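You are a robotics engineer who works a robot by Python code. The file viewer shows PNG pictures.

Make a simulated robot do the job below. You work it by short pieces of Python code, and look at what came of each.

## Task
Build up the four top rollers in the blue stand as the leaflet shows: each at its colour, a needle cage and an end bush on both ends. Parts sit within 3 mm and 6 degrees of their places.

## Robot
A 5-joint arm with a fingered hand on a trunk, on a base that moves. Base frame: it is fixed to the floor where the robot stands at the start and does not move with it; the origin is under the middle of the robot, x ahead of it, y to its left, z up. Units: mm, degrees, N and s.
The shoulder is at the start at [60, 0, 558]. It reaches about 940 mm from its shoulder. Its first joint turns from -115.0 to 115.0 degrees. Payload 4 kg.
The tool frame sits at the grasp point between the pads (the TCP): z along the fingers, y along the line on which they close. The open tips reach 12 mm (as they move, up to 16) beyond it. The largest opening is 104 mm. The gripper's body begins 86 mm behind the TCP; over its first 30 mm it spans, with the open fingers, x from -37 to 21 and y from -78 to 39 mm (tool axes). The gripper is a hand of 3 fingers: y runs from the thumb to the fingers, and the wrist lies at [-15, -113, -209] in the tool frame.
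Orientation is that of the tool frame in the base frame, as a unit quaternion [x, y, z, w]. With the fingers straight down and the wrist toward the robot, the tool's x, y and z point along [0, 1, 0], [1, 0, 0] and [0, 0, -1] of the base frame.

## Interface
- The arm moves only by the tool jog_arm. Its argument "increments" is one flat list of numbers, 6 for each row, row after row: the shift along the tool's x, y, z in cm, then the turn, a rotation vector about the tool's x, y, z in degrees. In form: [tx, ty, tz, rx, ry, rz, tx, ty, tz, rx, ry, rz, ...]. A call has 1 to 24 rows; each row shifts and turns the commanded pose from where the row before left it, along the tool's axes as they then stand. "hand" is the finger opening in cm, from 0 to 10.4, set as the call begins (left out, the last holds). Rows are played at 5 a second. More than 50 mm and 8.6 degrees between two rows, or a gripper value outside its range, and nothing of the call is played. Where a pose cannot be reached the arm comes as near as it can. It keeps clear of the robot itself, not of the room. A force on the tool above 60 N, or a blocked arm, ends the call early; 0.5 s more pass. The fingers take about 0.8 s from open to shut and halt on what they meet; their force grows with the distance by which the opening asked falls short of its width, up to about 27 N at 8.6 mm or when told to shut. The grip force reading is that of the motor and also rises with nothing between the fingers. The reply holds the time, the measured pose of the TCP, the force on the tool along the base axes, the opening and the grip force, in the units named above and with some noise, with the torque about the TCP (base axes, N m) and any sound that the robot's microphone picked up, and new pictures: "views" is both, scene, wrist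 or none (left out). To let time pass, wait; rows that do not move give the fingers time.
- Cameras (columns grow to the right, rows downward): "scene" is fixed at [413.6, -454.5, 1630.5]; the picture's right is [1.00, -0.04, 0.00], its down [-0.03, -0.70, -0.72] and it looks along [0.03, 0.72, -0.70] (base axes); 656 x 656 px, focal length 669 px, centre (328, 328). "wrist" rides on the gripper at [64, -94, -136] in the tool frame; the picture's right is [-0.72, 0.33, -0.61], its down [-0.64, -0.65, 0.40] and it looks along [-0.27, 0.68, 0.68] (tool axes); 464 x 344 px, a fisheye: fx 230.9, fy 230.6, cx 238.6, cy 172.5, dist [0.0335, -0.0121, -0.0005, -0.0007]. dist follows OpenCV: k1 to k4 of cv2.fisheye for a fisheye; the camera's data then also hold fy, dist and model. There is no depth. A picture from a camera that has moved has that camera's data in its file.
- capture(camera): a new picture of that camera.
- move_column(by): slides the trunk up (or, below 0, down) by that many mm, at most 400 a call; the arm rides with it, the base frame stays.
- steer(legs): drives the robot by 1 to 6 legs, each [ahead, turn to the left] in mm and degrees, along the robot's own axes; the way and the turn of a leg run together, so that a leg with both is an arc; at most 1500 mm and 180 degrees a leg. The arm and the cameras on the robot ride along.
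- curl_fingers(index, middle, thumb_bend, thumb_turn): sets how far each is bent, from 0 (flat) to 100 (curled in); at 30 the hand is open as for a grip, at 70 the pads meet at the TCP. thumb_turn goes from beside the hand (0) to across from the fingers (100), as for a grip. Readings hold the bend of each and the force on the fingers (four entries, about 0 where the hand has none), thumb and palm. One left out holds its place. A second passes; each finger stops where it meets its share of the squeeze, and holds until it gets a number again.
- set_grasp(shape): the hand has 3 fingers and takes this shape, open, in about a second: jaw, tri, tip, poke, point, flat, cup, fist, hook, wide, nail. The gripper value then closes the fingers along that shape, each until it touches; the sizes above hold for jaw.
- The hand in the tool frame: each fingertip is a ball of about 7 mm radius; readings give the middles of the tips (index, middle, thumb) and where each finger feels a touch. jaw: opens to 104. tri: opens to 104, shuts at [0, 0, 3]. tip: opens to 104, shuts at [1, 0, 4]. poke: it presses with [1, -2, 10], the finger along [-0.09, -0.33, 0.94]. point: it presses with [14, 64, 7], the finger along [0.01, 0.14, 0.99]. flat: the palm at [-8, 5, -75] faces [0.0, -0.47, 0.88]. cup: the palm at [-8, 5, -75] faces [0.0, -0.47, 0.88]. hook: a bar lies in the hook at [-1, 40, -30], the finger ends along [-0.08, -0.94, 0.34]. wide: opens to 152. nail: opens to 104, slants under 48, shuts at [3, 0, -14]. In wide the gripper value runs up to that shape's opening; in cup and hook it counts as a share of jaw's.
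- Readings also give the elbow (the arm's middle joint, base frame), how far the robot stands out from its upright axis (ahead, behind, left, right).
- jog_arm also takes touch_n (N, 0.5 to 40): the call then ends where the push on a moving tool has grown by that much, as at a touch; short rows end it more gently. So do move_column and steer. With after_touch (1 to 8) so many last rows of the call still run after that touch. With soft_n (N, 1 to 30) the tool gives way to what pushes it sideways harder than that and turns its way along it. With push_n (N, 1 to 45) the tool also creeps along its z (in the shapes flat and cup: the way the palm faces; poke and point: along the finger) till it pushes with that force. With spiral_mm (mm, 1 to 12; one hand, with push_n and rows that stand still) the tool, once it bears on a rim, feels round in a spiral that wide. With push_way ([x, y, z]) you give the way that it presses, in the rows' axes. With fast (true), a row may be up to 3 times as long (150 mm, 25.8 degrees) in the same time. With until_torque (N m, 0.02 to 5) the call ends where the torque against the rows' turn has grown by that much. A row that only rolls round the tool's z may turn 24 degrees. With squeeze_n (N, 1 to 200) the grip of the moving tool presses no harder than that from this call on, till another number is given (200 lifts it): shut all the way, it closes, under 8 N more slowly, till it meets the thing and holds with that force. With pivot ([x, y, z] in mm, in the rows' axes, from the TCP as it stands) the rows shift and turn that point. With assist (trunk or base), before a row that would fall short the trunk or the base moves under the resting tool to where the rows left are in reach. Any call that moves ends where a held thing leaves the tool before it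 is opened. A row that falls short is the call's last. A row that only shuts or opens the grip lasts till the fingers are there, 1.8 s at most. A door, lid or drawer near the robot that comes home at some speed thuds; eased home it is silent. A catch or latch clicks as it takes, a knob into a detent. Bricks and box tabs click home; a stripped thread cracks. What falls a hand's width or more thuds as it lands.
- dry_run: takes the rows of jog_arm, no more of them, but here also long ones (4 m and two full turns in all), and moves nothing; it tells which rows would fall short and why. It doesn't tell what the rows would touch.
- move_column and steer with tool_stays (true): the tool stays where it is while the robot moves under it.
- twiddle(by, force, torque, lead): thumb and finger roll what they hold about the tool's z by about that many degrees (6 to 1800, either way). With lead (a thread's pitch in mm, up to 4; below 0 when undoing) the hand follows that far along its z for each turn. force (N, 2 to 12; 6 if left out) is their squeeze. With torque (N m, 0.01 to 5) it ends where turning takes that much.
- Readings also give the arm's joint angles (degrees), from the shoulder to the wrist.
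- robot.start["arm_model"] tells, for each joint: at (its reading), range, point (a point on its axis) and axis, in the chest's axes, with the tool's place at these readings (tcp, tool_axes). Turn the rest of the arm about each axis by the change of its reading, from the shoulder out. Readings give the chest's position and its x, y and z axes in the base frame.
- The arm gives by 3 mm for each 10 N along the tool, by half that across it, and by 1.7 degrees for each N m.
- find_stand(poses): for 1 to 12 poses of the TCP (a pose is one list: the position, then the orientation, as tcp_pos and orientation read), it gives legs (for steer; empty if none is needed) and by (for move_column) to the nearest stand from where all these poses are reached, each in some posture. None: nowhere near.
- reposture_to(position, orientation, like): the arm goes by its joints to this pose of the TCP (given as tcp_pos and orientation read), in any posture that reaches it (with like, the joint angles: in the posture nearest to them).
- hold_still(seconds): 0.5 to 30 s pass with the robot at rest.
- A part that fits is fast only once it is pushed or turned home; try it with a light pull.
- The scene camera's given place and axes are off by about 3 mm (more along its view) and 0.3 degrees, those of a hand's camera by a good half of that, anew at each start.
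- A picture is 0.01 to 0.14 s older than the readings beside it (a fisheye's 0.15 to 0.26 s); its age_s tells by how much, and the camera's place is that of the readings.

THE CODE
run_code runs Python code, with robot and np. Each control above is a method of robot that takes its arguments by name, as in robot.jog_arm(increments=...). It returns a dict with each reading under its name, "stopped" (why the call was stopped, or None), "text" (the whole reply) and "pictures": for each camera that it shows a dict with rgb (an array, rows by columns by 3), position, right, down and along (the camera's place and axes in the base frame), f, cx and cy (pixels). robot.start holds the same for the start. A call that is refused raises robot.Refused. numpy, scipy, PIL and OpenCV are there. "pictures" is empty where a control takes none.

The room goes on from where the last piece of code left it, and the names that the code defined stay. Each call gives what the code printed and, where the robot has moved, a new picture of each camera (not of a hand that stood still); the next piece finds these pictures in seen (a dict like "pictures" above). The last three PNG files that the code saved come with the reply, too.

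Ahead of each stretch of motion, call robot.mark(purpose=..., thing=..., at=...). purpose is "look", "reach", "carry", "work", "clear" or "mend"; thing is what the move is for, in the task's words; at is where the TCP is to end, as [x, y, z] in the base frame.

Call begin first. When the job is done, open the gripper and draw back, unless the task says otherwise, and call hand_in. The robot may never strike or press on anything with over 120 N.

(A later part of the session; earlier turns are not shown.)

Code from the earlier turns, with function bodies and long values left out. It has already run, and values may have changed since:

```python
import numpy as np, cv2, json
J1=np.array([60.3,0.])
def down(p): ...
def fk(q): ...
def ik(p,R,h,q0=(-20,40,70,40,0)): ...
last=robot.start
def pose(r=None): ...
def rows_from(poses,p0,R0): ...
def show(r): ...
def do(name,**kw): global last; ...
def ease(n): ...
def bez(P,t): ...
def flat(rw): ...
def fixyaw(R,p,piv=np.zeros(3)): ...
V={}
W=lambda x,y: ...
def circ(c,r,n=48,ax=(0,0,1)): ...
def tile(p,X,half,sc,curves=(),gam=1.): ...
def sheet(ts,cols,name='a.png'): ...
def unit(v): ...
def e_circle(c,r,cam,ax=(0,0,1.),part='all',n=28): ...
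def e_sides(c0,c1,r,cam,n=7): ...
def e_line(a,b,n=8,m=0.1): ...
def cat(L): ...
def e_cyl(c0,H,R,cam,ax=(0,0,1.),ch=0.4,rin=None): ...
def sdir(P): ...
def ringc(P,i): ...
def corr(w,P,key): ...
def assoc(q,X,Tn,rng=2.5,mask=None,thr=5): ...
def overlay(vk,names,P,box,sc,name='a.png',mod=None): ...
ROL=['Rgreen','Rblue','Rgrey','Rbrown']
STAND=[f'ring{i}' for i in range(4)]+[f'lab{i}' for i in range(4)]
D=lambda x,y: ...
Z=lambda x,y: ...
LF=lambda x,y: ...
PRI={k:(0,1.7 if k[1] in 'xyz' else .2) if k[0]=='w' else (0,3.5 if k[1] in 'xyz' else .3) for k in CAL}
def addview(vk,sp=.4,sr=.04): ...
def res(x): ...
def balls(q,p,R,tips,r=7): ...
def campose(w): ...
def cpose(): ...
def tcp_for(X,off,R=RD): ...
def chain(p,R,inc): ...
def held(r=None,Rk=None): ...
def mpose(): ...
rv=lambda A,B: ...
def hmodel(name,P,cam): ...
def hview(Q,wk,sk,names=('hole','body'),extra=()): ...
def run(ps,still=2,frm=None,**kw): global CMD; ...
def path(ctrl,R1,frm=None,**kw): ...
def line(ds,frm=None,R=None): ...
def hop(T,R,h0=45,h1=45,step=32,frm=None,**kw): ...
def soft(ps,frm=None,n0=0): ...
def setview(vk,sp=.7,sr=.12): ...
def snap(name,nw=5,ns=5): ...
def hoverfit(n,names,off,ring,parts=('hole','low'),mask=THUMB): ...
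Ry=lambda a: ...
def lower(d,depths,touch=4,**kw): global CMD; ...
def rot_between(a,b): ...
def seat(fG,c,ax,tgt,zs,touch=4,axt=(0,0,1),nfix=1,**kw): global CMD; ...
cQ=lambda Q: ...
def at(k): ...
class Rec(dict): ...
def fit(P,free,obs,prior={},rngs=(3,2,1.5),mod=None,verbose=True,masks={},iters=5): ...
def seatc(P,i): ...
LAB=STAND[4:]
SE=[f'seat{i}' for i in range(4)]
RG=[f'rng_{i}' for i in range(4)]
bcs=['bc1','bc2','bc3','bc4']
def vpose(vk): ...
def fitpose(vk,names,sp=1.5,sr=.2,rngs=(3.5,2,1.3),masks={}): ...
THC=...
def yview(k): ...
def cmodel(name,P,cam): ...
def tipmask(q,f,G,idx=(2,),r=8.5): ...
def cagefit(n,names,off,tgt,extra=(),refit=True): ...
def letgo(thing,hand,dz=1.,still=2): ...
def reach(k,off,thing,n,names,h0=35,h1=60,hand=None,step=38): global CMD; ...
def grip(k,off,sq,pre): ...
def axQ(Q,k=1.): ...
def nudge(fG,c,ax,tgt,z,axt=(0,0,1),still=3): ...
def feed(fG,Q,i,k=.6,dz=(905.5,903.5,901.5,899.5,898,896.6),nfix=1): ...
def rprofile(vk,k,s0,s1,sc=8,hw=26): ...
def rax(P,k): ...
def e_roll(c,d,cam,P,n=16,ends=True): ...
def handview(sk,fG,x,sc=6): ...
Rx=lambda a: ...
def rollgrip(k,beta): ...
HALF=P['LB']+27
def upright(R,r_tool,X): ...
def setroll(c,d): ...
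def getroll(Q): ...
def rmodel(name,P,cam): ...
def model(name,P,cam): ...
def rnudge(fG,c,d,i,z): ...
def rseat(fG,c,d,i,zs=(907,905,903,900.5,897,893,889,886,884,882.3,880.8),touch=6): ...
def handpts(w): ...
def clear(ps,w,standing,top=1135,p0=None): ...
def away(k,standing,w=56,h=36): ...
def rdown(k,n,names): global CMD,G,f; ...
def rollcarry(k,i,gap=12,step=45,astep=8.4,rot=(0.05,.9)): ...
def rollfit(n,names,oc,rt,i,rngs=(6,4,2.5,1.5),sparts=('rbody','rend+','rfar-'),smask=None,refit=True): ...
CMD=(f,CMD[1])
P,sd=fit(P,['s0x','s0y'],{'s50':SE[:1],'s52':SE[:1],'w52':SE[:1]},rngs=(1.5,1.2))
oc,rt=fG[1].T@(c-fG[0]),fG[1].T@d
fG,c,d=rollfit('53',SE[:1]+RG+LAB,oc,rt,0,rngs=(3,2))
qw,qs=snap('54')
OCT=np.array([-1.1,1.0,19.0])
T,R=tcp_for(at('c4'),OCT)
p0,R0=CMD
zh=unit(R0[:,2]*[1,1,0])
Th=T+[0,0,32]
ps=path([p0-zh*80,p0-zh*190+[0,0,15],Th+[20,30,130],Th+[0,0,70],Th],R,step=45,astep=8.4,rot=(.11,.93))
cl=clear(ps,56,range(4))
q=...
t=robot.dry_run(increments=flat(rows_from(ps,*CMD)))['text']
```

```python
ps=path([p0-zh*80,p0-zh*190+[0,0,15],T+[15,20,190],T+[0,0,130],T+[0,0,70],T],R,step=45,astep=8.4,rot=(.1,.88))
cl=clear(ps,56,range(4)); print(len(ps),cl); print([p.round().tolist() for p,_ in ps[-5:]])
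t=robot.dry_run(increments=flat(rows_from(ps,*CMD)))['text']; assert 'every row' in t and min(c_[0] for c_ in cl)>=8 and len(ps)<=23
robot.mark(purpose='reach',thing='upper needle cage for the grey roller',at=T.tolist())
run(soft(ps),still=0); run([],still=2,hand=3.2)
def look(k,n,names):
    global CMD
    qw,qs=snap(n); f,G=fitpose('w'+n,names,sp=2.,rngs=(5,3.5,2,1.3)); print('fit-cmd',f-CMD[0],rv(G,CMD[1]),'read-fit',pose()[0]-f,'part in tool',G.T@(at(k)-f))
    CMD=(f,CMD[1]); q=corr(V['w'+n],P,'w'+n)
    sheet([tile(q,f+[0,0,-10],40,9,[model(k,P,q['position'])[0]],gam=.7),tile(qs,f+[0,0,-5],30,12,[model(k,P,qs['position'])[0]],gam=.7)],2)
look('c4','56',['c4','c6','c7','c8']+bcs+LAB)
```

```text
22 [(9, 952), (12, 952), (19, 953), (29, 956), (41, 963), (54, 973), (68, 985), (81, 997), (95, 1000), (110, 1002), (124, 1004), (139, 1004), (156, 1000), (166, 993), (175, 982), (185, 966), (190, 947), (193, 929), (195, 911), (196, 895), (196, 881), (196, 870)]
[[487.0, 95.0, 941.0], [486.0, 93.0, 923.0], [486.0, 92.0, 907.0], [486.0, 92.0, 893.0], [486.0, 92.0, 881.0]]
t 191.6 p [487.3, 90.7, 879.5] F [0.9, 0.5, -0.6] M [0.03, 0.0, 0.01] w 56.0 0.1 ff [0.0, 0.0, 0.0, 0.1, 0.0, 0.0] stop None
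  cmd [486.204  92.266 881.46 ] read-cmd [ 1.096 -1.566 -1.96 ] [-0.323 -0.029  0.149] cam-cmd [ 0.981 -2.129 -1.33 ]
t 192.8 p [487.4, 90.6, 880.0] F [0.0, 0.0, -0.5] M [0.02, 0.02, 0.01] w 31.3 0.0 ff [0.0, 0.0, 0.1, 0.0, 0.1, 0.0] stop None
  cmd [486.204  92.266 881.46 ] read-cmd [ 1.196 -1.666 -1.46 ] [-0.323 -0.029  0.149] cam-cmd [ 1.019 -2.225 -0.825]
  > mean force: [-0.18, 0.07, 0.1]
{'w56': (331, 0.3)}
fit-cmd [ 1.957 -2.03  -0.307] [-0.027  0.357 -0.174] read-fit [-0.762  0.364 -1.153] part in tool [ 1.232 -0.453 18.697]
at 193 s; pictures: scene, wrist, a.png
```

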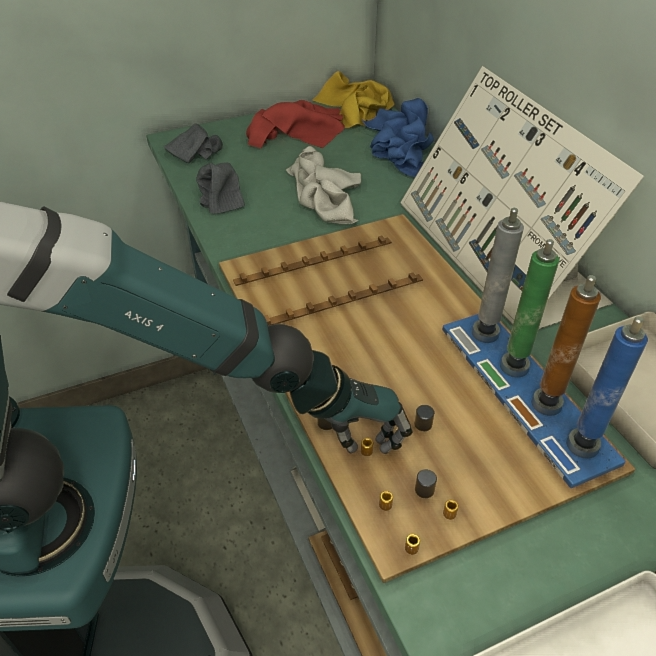

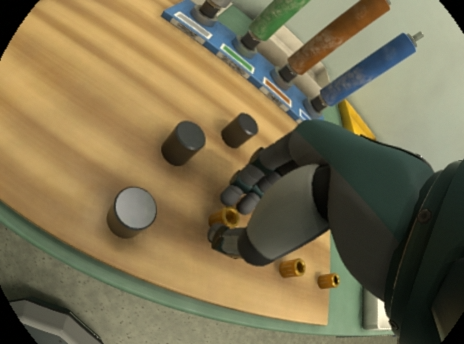

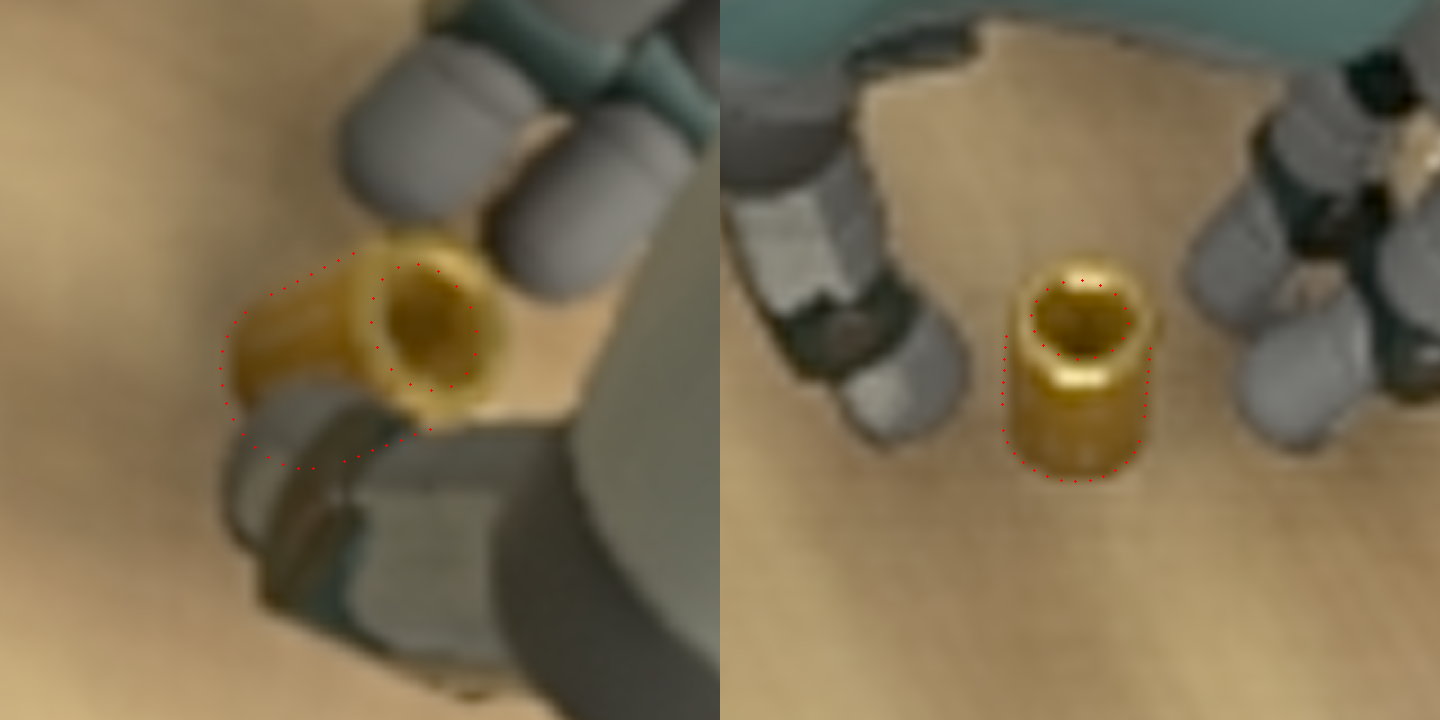

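```python
_model4=model
def taxis(P,i):
    b=np.array([P[f'T{i}u'],P[f'T{i}v'],904.5]); t=np.array([P[f'T{i}x'],P[f'T{i}y'],1091.]); return b,unit(t-b)
def tpt(P,i,z): b,a=taxis(P,i); return b+a*(z-b[2])/a[2]
def model(name,P,cam):
    if name[0]=='T':
        i=int(name[1]); b,a=taxis(P,i); kind=name[2:]; z0,z1=P['zT0'],P['zT1']
        if kind=='': return cat([e_sides(tpt(P,i,z0+3),tpt(P,i,z1-3),P['RT'],cam,24),e_circle(tpt(P,i,z0+.2),P['RT']-.2,cam,a,'near',16)])
        if kind=='n': return e_circle(tpt(P,i,z1-.2),P['RT']-.2,cam,a,'near',24)
        if kind=='f': return e_circle(tpt(P,i,z1-.2),P['RT']-.2,cam,a,'far',24)
        if kind=='u': return e_sides(tpt(P,i,z1-45),tpt(P,i,z1-2),P['RT'],cam,14)
        if kind=='p': return cat([e_sides(tpt(P,i,z1+13),tpt(P,i,z1+25),4.9,cam,6),e_circle(tpt(P,i,z1+P['Lp']-.4),4.6,cam,a,'far',12)])
        if kind=='c': return e_circle(tpt(P,i,z1+6),12.3,cam,a,'all',24)
    return _model4(name,P,cam)
for i in range(4): P[f'T{i}u'],P[f'T{i}v']=P[f'T{i}x'],P[f'T{i}y']=seatc(P,i)[:2]
P.update(zT0=910.7,zT1=1085.,RT=17.8,Lp=27.5)
TT=[f'T{i}' for i in range(4)]; TF=[t+'f' for t in TT]; TN=[t+'n' for t in TT]
rest=['c4','c6','c7','c8']+bcs
for vk in('w49','w55','w43'): addview(vk,2,.2)
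OB4={'s56':TT+TF+LAB+['c4','c6','c7','c8','bc3','bc4'],'S0':rest+STAND,'w56':TT[1:]+['T3n']+rest+LAB,'w16':['bc2','bc3','bc4','c7','c2','c5']+LAB,
'w53':['T1','T2','T1n']+RG+LAB[:2],'w52':['T1','T2','T1n']+RG+LAB[:2],'w47':['T2','T3','T2n']+RG+LAB,'w41':['T3','T3n']+RG+LAB,'w21':['bc2','bc3','c3']+ROL}
fr=['zT0','zT1','RT']+[f'T{i}{c}' for i in range(4) for c in 'uvxy']+[k+c for k in rest for c in 'xy']+[v+'_'+c for v in OB4 if v[0]=='w' for c in 'xyzabc']
old={k:at(k) for k in rest}
P,sd=fit(P,fr,OB4,{**PRI,**{f'T{i}{c}':(seatc(P,i)[j],.6) for i in range(4) for j,c in enumerate('uv')}},rngs=(3,2,1.3))
print({k:round(P[k],2) for k in('zT0','zT1','RT')})
for i in range(4): print(i,tpt(P,i,904.5)-ringc(P,i),tpt(P,i,1112)-ringc(P,i),round(sd[f'T{i}x'],2),round(sd[f'T{i}y'],2))
for k in rest: print(k,at(k),at(k)-old[k])
f,G=vpose('w56'); print(pose()[0]-f,G.T@(at('c4')-f))
overlay('s56',TT+TF+TN+[t+'p' for t in TT]+[t+'c' for t in TT],P,(470,195,656,460),4.5,'a.png'); overlay('w56',TT+TN+rest+LAB,P,(90,0,440,300),4,'b.png')
```

```text
{'s56': (626, 0.18), 'S0': (644, 0.08), 'w56': (475, 0.24), 'w16': (274, 0.21), 'w53': (175, 0.07), 'w52': (173, 0.08), 'w47': (256, 0.07), 'w41': (195, 0.08), 'w21': (244, 0.23)}
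{'zT0': 910.7, 'zT1': 1084.87, 'RT': 17.67}
0 [ 0.344 -0.891 18.477] [  0.367  -1.212 225.977] 0.38 0.84
1 [-0.501  0.311 18.477] [ -0.859  -0.518 225.977] 0.26 0.28
2 [ 0.349  0.521 18.477] [ -0.235   0.011 225.977] 0.24 0.22
3 [ 0.511  0.47  18.477] [  0.427   0.323 225.977] 0.22 0.21
c4 [487.616  91.015 862.46 ] [ 0.233 -0.346  0.   ]
c6 [505.496   6.605 862.46 ] [ 0.037 -0.257  0.   ]
c7 [586.142  -9.298 862.46 ] [-0.091 -0.142  0.   ]
c8 [531.457 -54.5   862.46 ] [-0.001 -0.218  0.   ]
bc1 [433.951 142.553 862.46 ] [-0.419  0.228  0.   ]
bc2 [504.503 157.241 862.46 ] [-0.097  0.245  0.   ]
bc3 [572.835 134.904 862.46 ] [-0.06   0.123  0.   ]
bc4 [559.146  26.975 862.46 ] [-0.052 -0.184  0.   ]
[-0.347  0.148 -1.459] [ 0.6    0.058 18.998]
at 193 s; pictures: a.png, b.png
```

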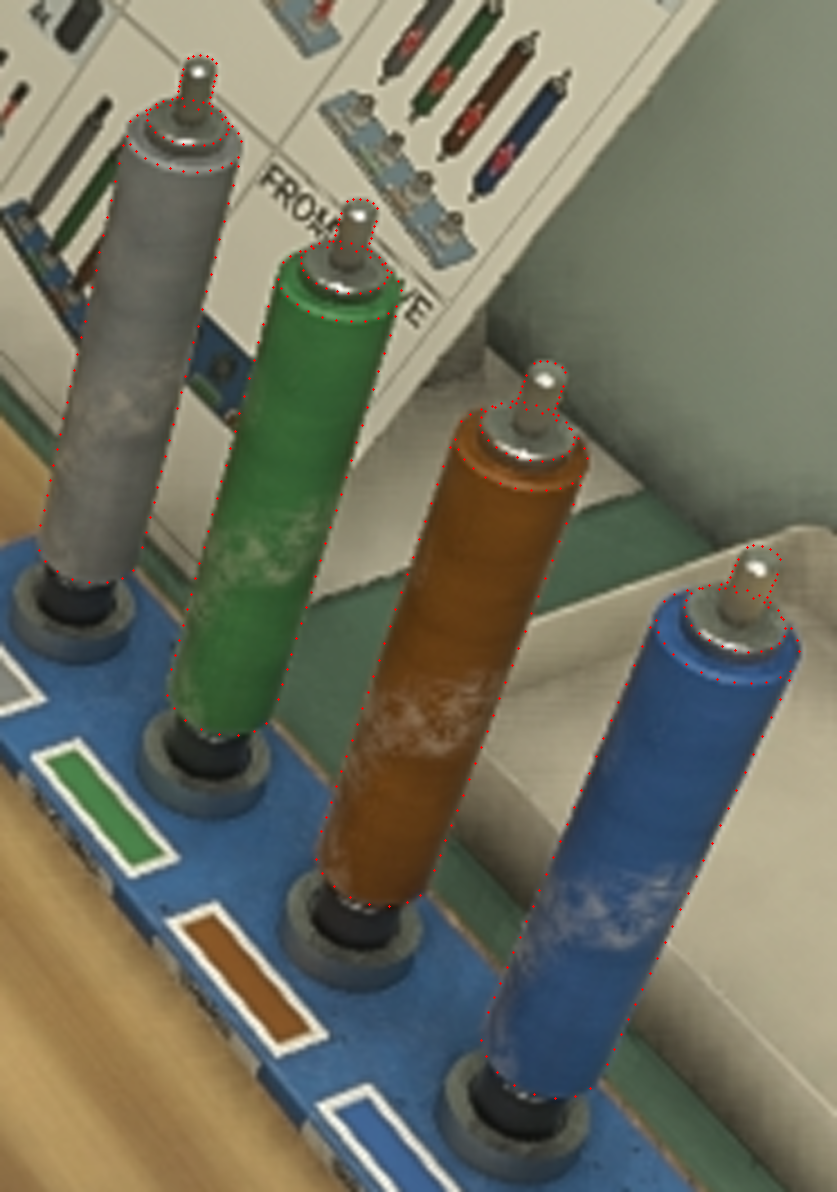

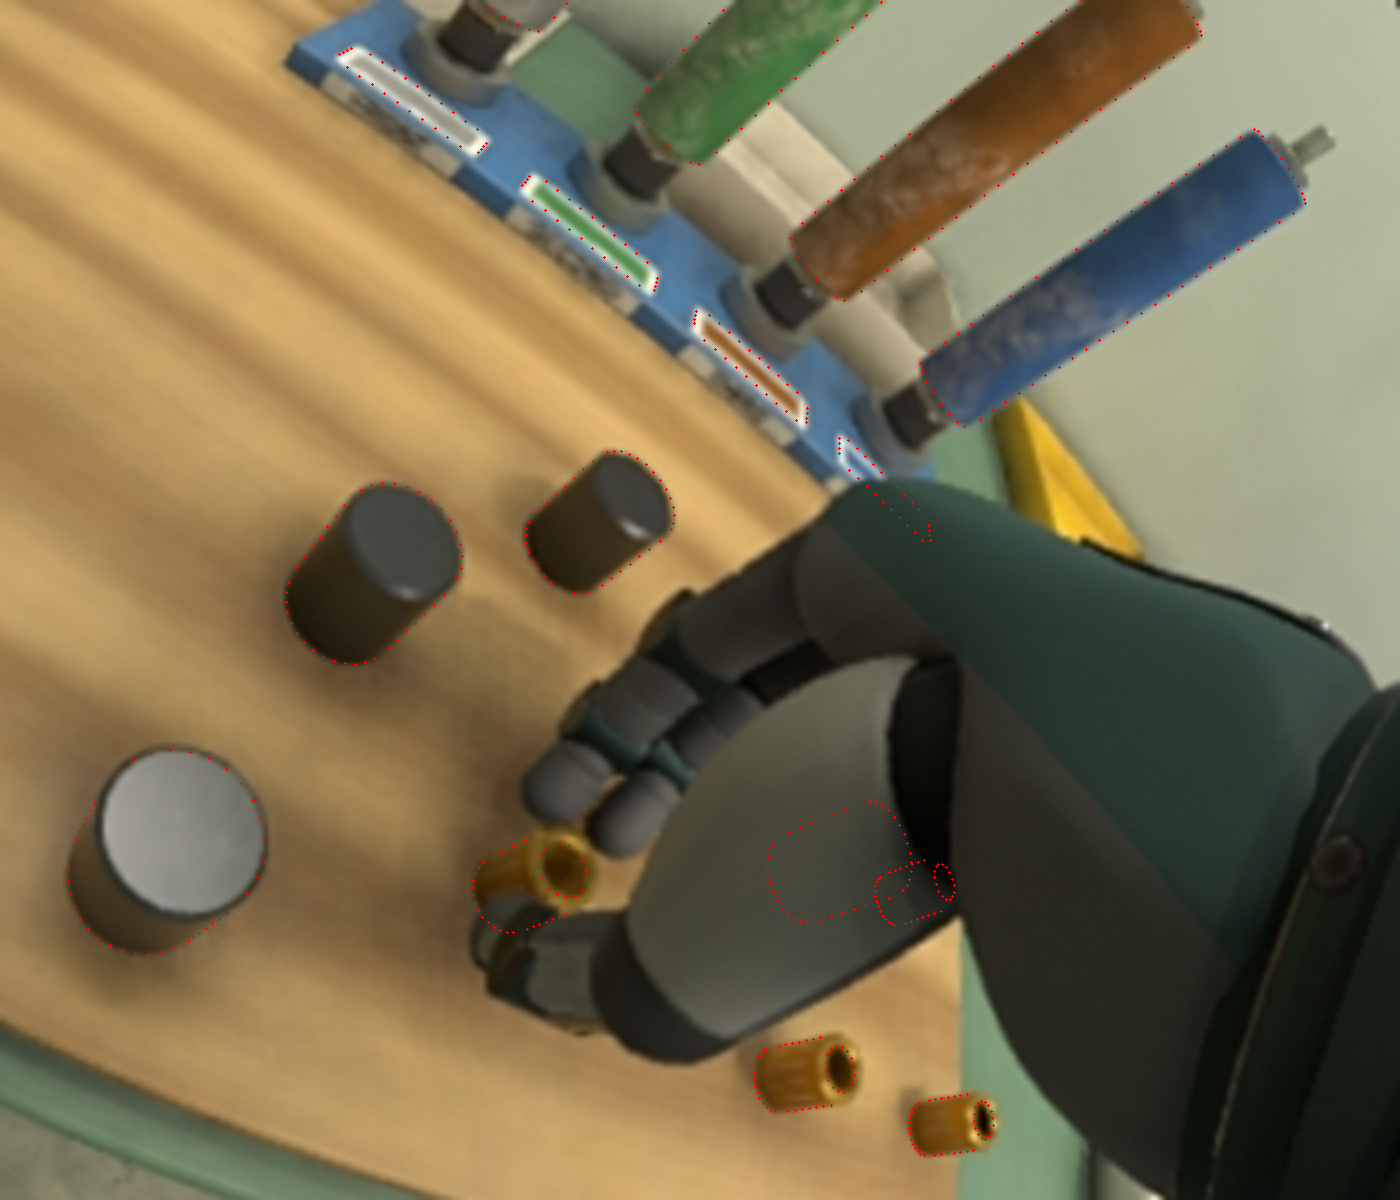

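```python
CMD=(f,CMD[1]); grip('c4',OCT,8,2.4)
ZP=1112.4
robot.mark(purpose='carry',thing='upper needle cage onto the grey roller',at=(tpt(P,0,1091)+[0,0,19]).tolist())
r=do('move_column',by=150); CMD=(CMD[0]+[0,0,150],CMD[1]); print(pose()[0]-CMD[0],last['chest position'],last.get('touch'))
OHT=np.array([-1.3,1.1,19.2])
def overtop(i,off,gap=6,h0=None,step=40):
    T,R=tcp_for(tpt(P,i,ZP+gap),off); p0,R0=CMD; rad=unit(np.r_[T[:2]-J1,0]); zt=T[2]+32
    up=np.r_[p0[:2],zt]
    ps=path([(p0+up)/2,up,(up+T)/2*[1,1,0]+[0,0,zt+12],T+[0,0,38]-rad*25,T+[0,0,30],T],R,step=step)
    h=last['chest position'][2]+1.3; q=ik(p0,R0,h,(-10,10,120,10,0))[0]; J4=[]
    for p,Rk in ps: q,e=ik(p,Rk,h,q); J4.append((round(q[2]),round(e,1)))
    cl=clear(ps,20,range(4),top=ZP+1); 
    low=[(round(min(np.linalg.norm((p-tpt(P,j,1100))[:2]) for j in range(4))),round(p[2]-off[2]-ZP)) for p,_ in ps]
    t=robot.dry_run(increments=flat(rows_from(ps,*CMD)))['text']; print(len(ps),J4[-4:],[c_[0] for c_ in cl],low,t.split('\n')[0])
    assert 'every row' in t and len(ps)<=20
    return soft(ps)
ps=overtop(0,OHT)
```

```text
t 193.6 p [486.7, 90.5, 881.0] F [-0.7, -0.1, -1.2] M [0.0, 0.0, 0.01] w 23.1 0.0 ff [0.0, 0.0, 0.0, 0.0, 0.0, 0.0] stop None
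  cmd [486.438  91.921 881.46 ] read-cmd [ 0.262 -1.421 -0.46 ] [-0.161 -0.014  0.199] cam-cmd [-0.003 -2.01  -0.773]
t 195.1 p [486.6, 90.5, 880.9] F [-0.3, 0.3, 0.1] M [-0.01, 0.01, -0.01] w 10.1 5.8 ff [3.8, 2.5, 0.0, 0.0, 5.0, 0.1] stop None
  cmd [486.438  91.921 881.46 ] read-cmd [ 0.162 -1.421 -0.56 ] [-0.161 -0.014  0.199] cam-cmd [-0.015 -2.011 -0.881]
  > mean force: [0.22, 0.09, -0.04]
  > touch: [[2.3, 6.9, 4.1], [-7.9, 7.9, 3.9], [-0.1, -6.4, 3.3]]
(array([-3.421,  1.066]), np.float64(8.171137310900662), array([4.1, 3.9, 3.3]))
t 197.5 p [486.5, 91.1, 1029.7] F [-0.6, 0.2, -0.1] M [0.01, 0.07, 0.02] w 9.3 6.5 ff [4.8, 3.7, 0.1, 0.1, 5.6, 0.0] stop None
[ 0.062 -0.821 -1.76 ] [0.1, 0.0, 1108.1] [[2.2, 7.2, 4.0], [-7.5, 8.5, 4.2], [-1.6, -7.4, 3.2]]
13 [(74, np.float64(0.0)), (66, np.float64(0.0)), (60, np.float64(0.0)), (61, np.float64(0.0))] [206, 204, 196, 181, 161, 138, 113, 89, 68, 48, 39, 29, 13] [(276, -82), (273, -58), (264, -31), (243, -6), (215, 13), (183, 25), (150, 33), (120, 37), (90, 38), (58, 37), (29, 33), (7, 23), (2, 6)] every row is in reach
at 198 s; pictures: scene, wrist
```

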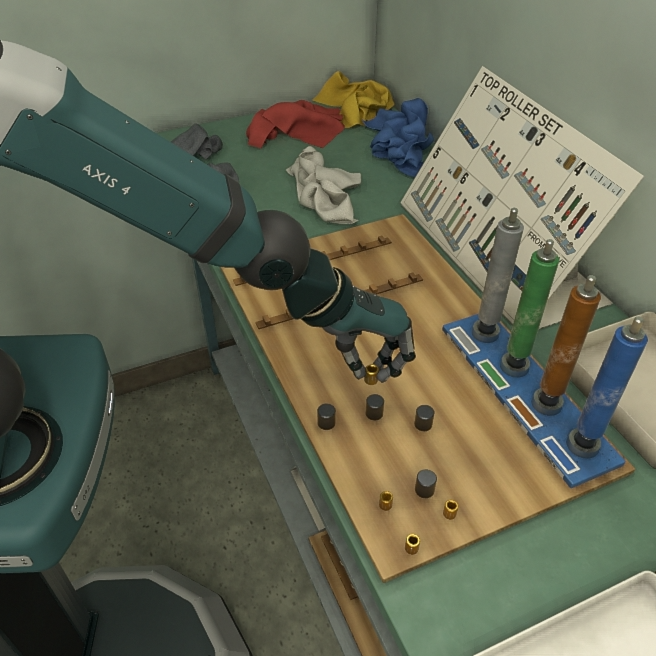

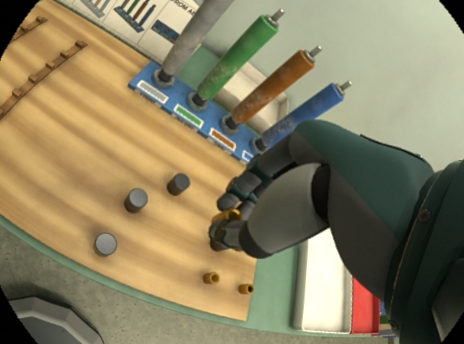

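```python
run(ps,still=3)
qw,qs=snap('57')
def toppose(n,i):
    """hand pose and this roller's top, fitted together"""
    vk='w'+n; fr=addview(vk,2.,.2); oth=[j for j in range(4) if j!=i]
    wn=LAB+RG+[f'T{j}' for j in range(4)]+[f'T{j}n' for j in range(4)]
    Q,sd=fit(P,fr,{vk:wn},PRI,rngs=(5,3.5,2,1.3),verbose=False)
    pr={**PRI,f'T{i}x':(P[f'T{i}x'],.7),f'T{i}y':(P[f'T{i}y'],.7)}
    Q,sd=fit(Q,fr+[f'T{i}x',f'T{i}y'],{vk:wn,'s'+n:[f'T{i}',f'T{i}f']},pr,rngs=(1.5,1.2))
    print('top moved',tpt(Q,i,ZP)-tpt(P,i,ZP)); P.update({k:Q[k] for k in sd}); return vpose(vk)
def topcage(n,i,off):
    f,G=toppose(n,i); print('hand fit-cmd',f-CMD[0],rv(G,CMD[1]),'read-fit',pose()[0]-f); tgt=tpt(P,i,ZP)
    P['hx'],P['hy'],P['hz']=f+G@off; P['ha']=P['hb']=0
    pr={'ha':(0,4),'hb':(0,4),'hz':(P['hz'],.8)}; qs=corr(V['s'+n],P,None)
    Q,sd=fit(P,['hx','hy','hz','ha','hb'],{'w'+n:['cbody','chole'],'s'+n:['cbody','chole']},pr,mod=cmodel,masks={'w'+n:[THC],'s'+n:tipmask(qs,f,G,(2,1),8)},rngs=(1.8,1.3,1.))
    c=cQ(Q); print({k:(round(float(Q[k]),2),round(float(sd[k]),2)) for k in sd},'in tool',G.T@(c-f),'target-held',tgt-c,'pred',tgt-(f+G@off))
    ts=[]
    for k,h,s in(('w'+n,42,9),('s'+n,32,12)):
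        q=corr(V[k],Q,k); ts.append(tile(q,c+[0,0,-8],h,s,[cmodel(m,Q,q['position'])[0] for m in ['cbody','chole']+[f'T{i}'+x for x in 'unpc']],gam=.7))
    sheet(ts,2); overlay('w'+n,LAB+RG+TT+TN,P,(40,100,400,344),3.5,'b.png'); return Q,(f,G)
Q,fG=topcage('57',0,OHT)
```

```text
t 201.0 p [697.1, 305.4, 1135.6] F [-0.7, -0.3, 0.2] M [-0.01, 0.03, -0.02] w 9.2 7.8 ff [4.6, 5.0, 0.0, 0.0, 6.9, 0.0] stop None
  cmd [ 695.545  304.767 1137.6  ] read-cmd [ 1.555  0.633 -2.   ] [-0.131  0.22   0.093] cam-cmd [ 0.825 -0.066 -2.463]
  > mean force: [0.07, 0.15, -0.35]
  > touch: [[2.1, 7.2, 3.3], [-9.0, 7.9, 3.1], [0.0, -6.4, 2.7]]
{'w57': (412, 0.21), 's57': (63, 0.17)}
top moved [-0.008  0.025  0.   ]
hand fit-cmd [ 0.925  2.169 -1.777] [-0.191  0.203 -0.175] read-fit [ 0.63  -1.536 -0.223]
{'w57': (32, 0.29), 's57': (44, 0.25)}
{'hx': (697.32, 0.34), 'hy': (305.04, 0.35), 'hz': (1117.51, 0.19), 'ha': (3.4, 1.52), 'hb': (1.28, 1.34)} in tool [-2.048  0.083 18.315] target-held [-0.246 -0.969 -5.112] pred [-0.863 -2.066 -4.22 ]
at 201 s; pictures: scene, wrist, a.png, b.png
```

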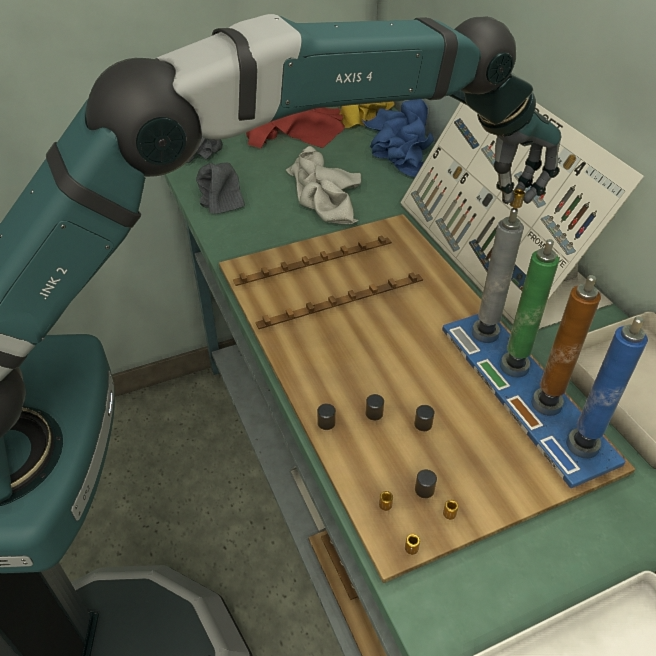

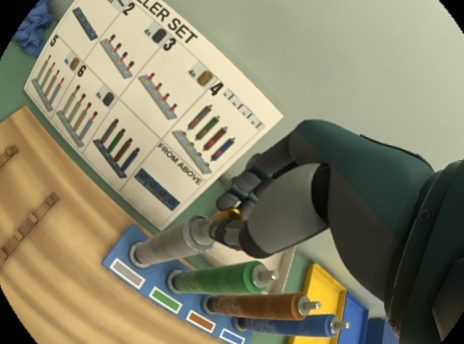

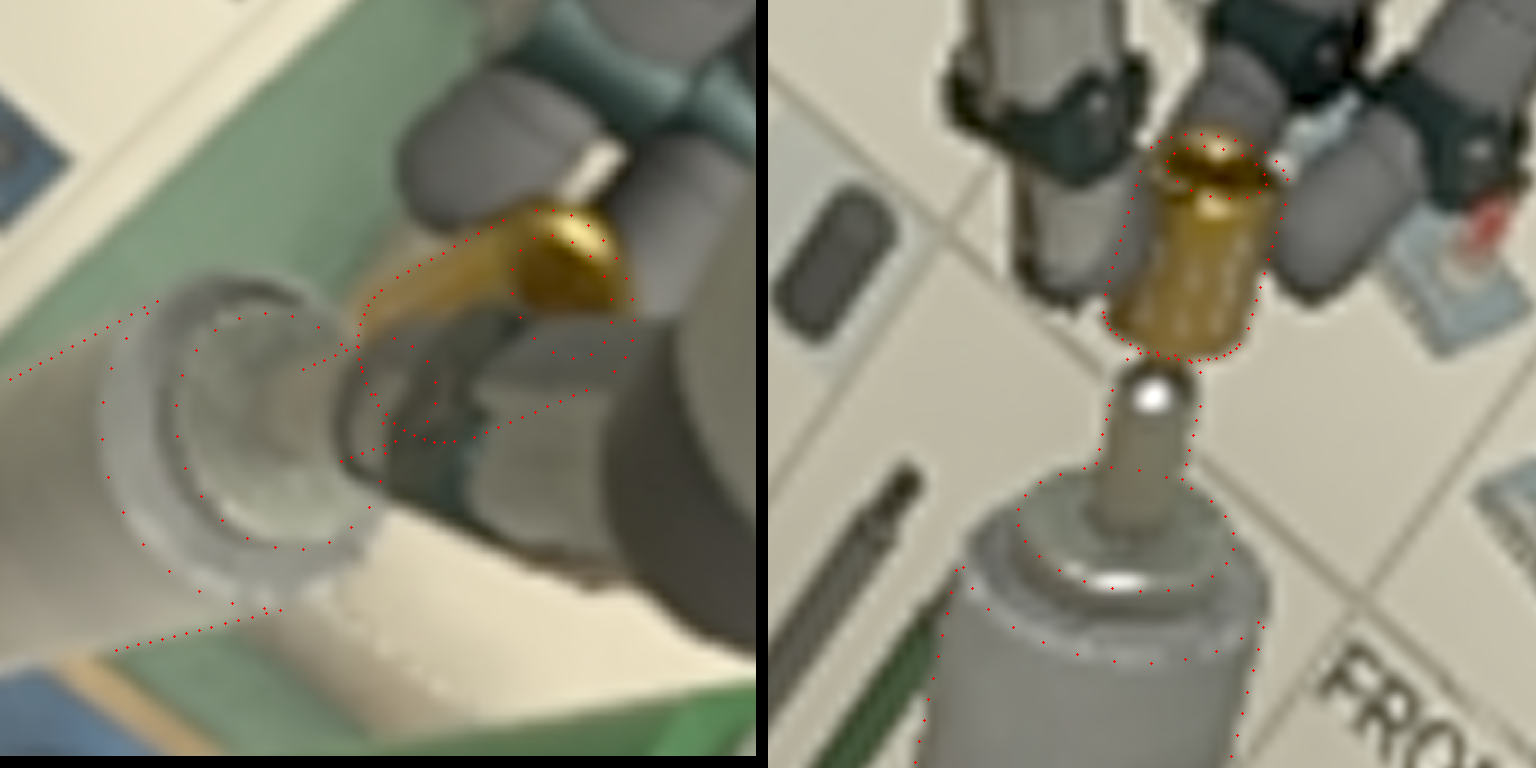

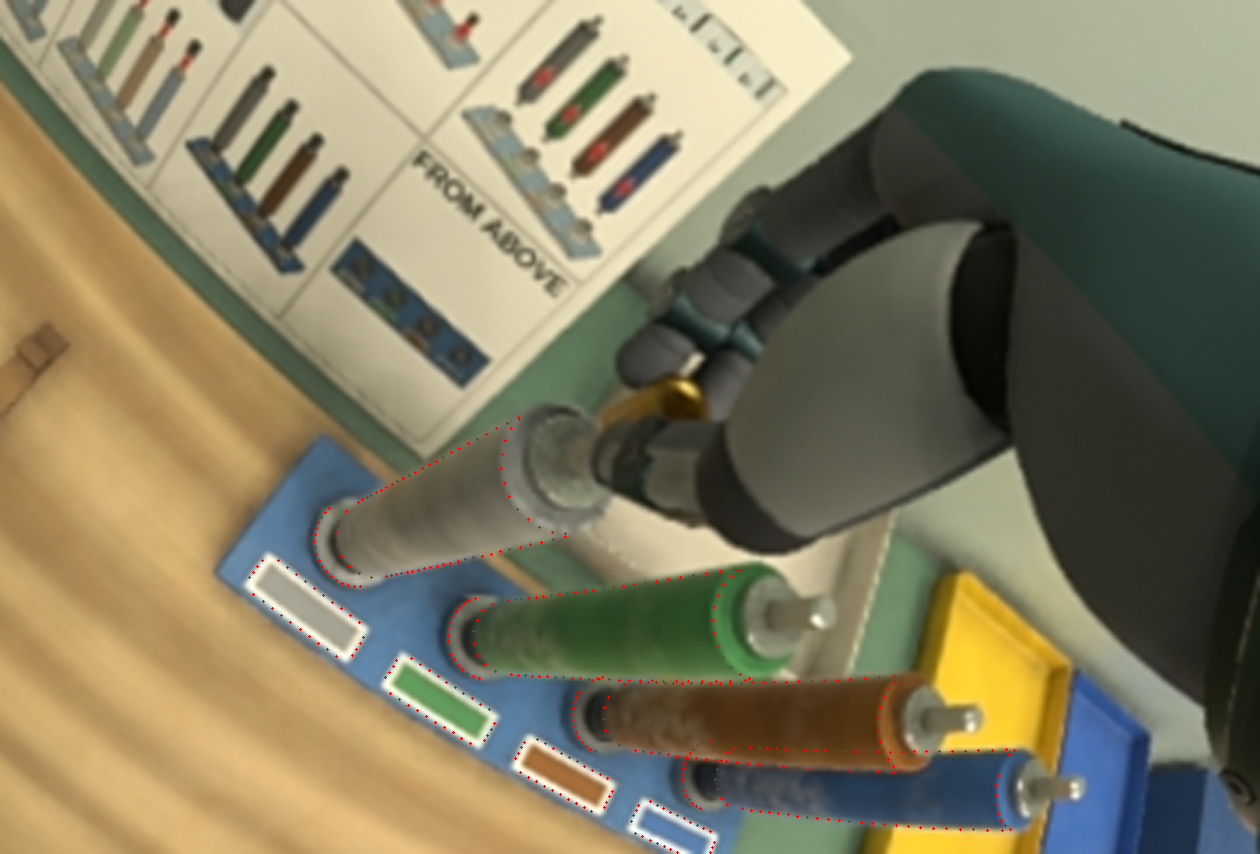

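```python
def onpin(fG,c,ax,i,zs=(1116,1114.5,1112.5,1110.5,1108,1104.5,1100.5,1097,1094.3,1092.3,1090.8),touch=2):
    return seat(fG,c,ax,tpt(P,i,ZP),zs,touch=touch,nfix=2)
r=onpin(fG,cQ(Q)+[.15,.25,0],axQ(Q,.7),0)
qw,qs=snap('58')
sheet([tile(qw,tpt(P,0,1100),40,9,gam=.7),tile(qs,tpt(P,0,1100),30,12,gam=.7)],2)
```

```text
t 202.8 p [694.6, 304.6, 1126.4] F [0.2, -0.5, 0.5] M [0.01, 0.0, 0.02] w 9.3 8.0 ff [4.7, 5.0, 0.1, 0.0, 6.9, 0.1] stop stopped in row 7: the force on the tool changed by as much as was asked; the commanded pose now lies on the row's line, as far along as the tool got
  cmd [ 695.302  305.413 1109.078] read-cmd [-0.702 -0.813 17.322] [-0.244 -0.052  0.214] cam-cmd [-2.181 -1.311 17.472]
  > touch: [[2.0, 7.4, 3.1], [-8.7, 8.2, 2.4], [0.3, -7.1, 3.1]]
  > stopped in row 7: the force on the tool changed by as much as was asked; the commanded pose now lies on the row's line, as far along as the tool got
  held point now at z 1108.3
at 203 s; pictures: scene, wrist, a.png
```

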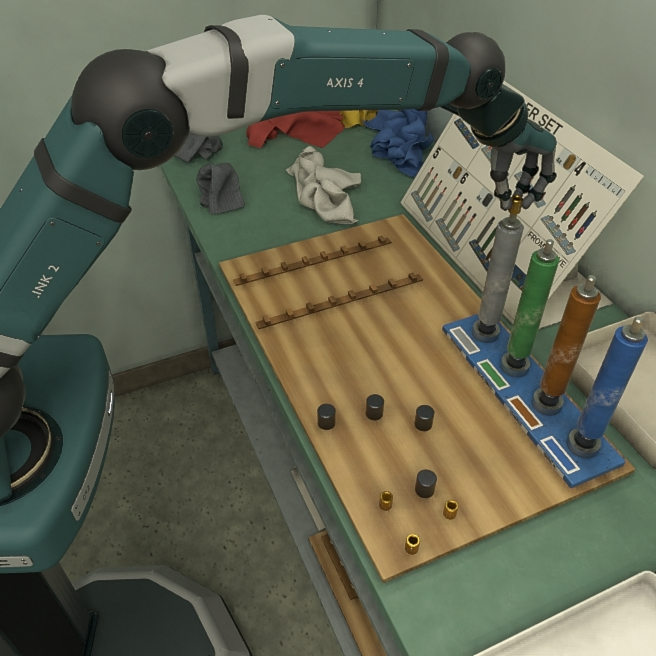

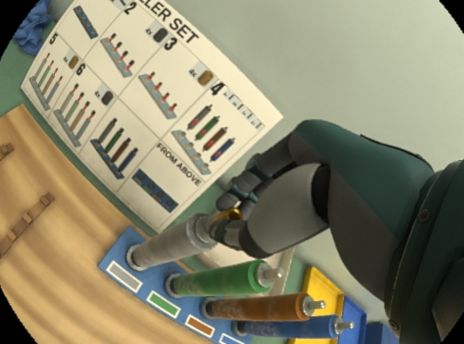

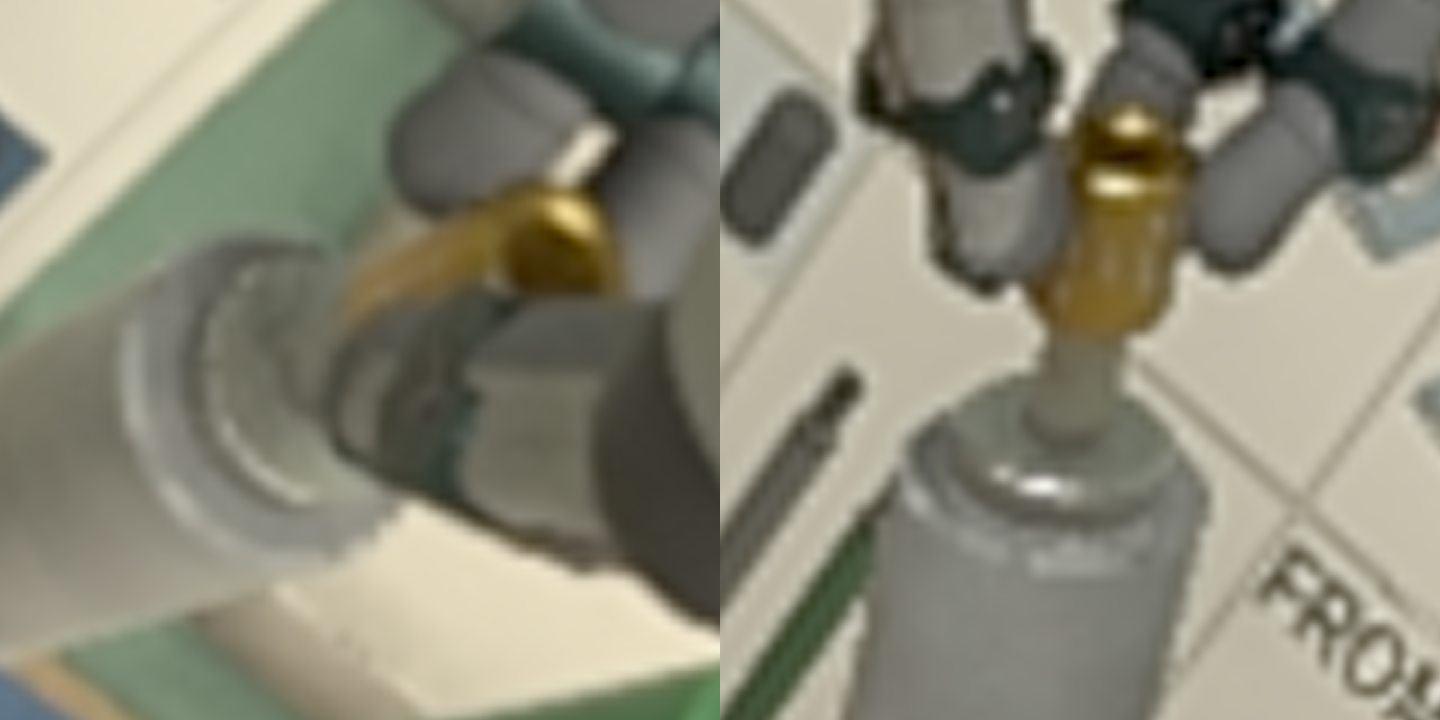

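```python
off=fG[1].T@(cQ(Q)-fG[0]); T0=dict(P)
Q,fG=topcage('58',0,off)
```

```text
{'w58': (403, 0.2), 's58': (63, 0.18)}
top moved [-0.494 -0.904  0.   ]
hand fit-cmd [-0.417 -0.581  0.493] [-0.241 -0.099 -0.04 ] read-fit [-0.285 -0.232 -0.716]
{'w58': (31, 0.26), 's58': (43, 0.13)}
{'hx': (696.4, 0.31), 'hy': (303.29, 0.36), 'hz': (1108.82, 0.23), 'ha': (1.29, 1.43), 'hb': (0.32, 1.28)} in tool [-1.872  0.008 18.329] target-held [ 0.181 -0.123  3.581] pred [0.039 0.006 3.562]
at 203 s; pictures: a.png, b.png
```

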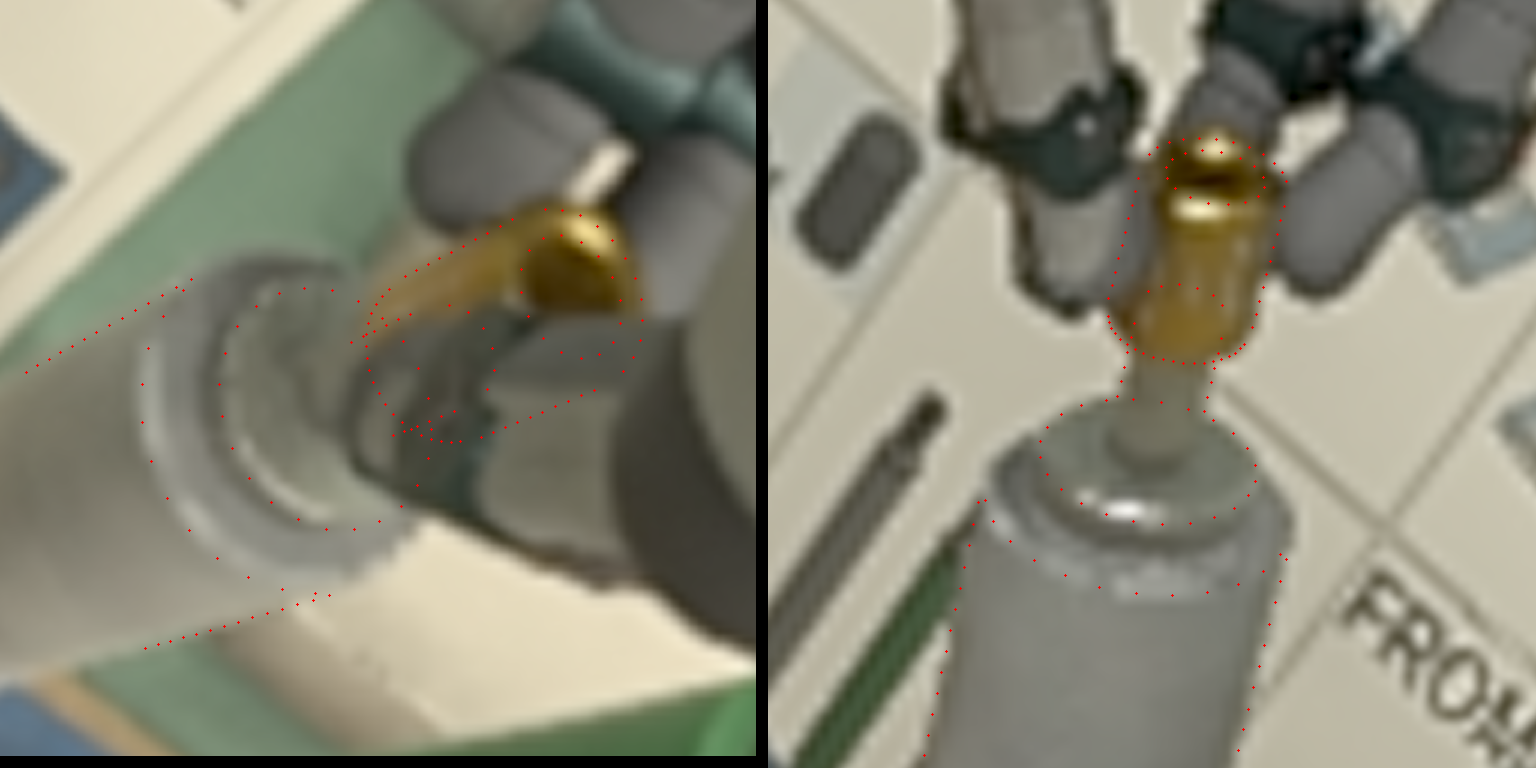

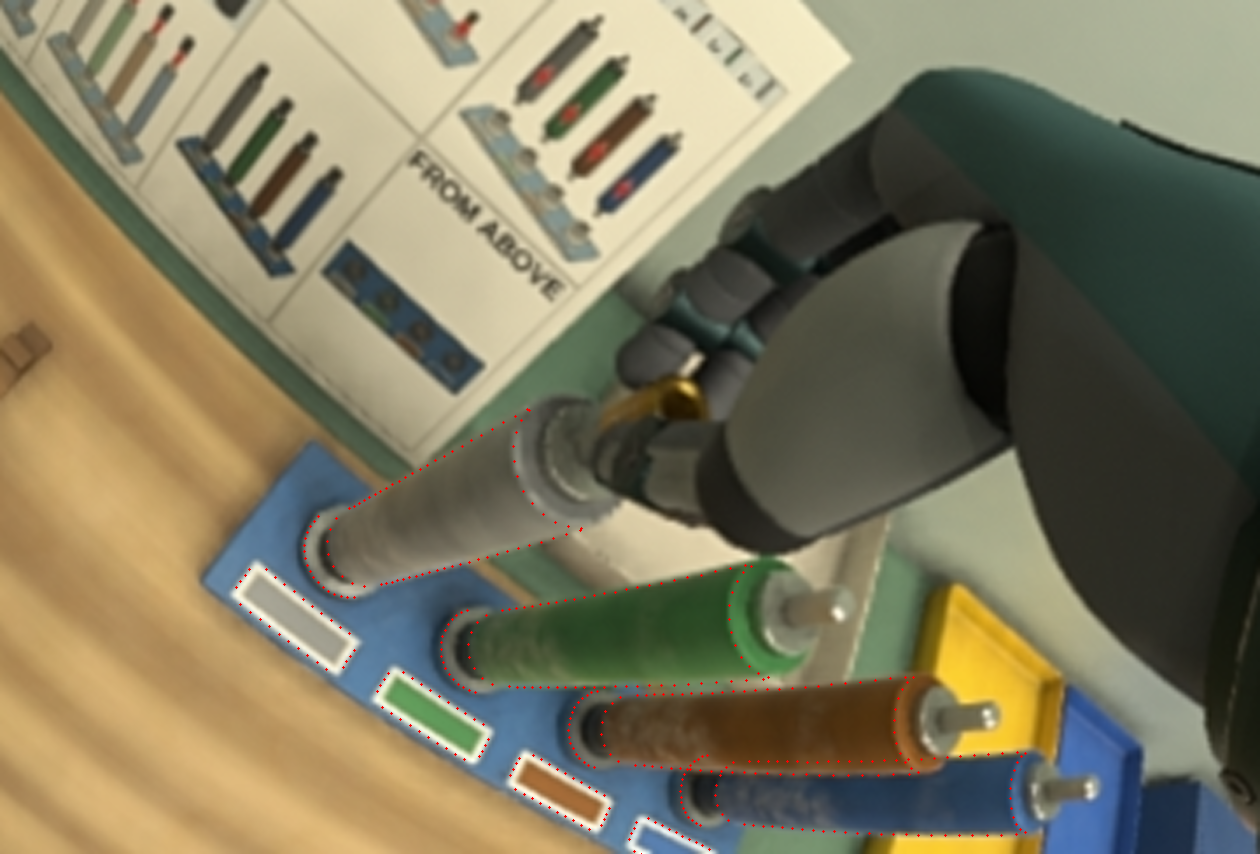

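```python
P['T0x'],P['T0y']=T0['T0x'],T0['T0y']
r=onpin(fG,cQ(Q),axQ(Q,.5),0,zs=(1107.5,1105,1102,1099,1096,1093.8,1092,1090.5),touch=3.5)
qw,qs=snap('59')
sheet([tile(qw,tpt(P,0,1100),40,9,gam=.7),tile(qs,tpt(P,0,1100),30,12,gam=.7)],2)
```

```text
t 204.8 p [693.7, 303.8, 1109.5] F [-0.1, -0.8, 0.9] M [-0.01, 0.0, -0.03] w 9.3 8.0 ff [4.6, 5.0, 0.1, 0.1, 7.0, 0.0] stop None
  cmd [ 695.34   305.547 1108.783] read-cmd [-1.64  -1.747  0.717] [-0.162 -0.137  0.22 ] cam-cmd [-1.192 -0.823  1.691]
  > touch: [[2.9, 7.6, 3.5], [-7.7, 8.5, 3.1], [0.7, -6.1, 2.6]]
  held point now at z 1091.9
at 205 s; pictures: scene, wrist, a.png
```

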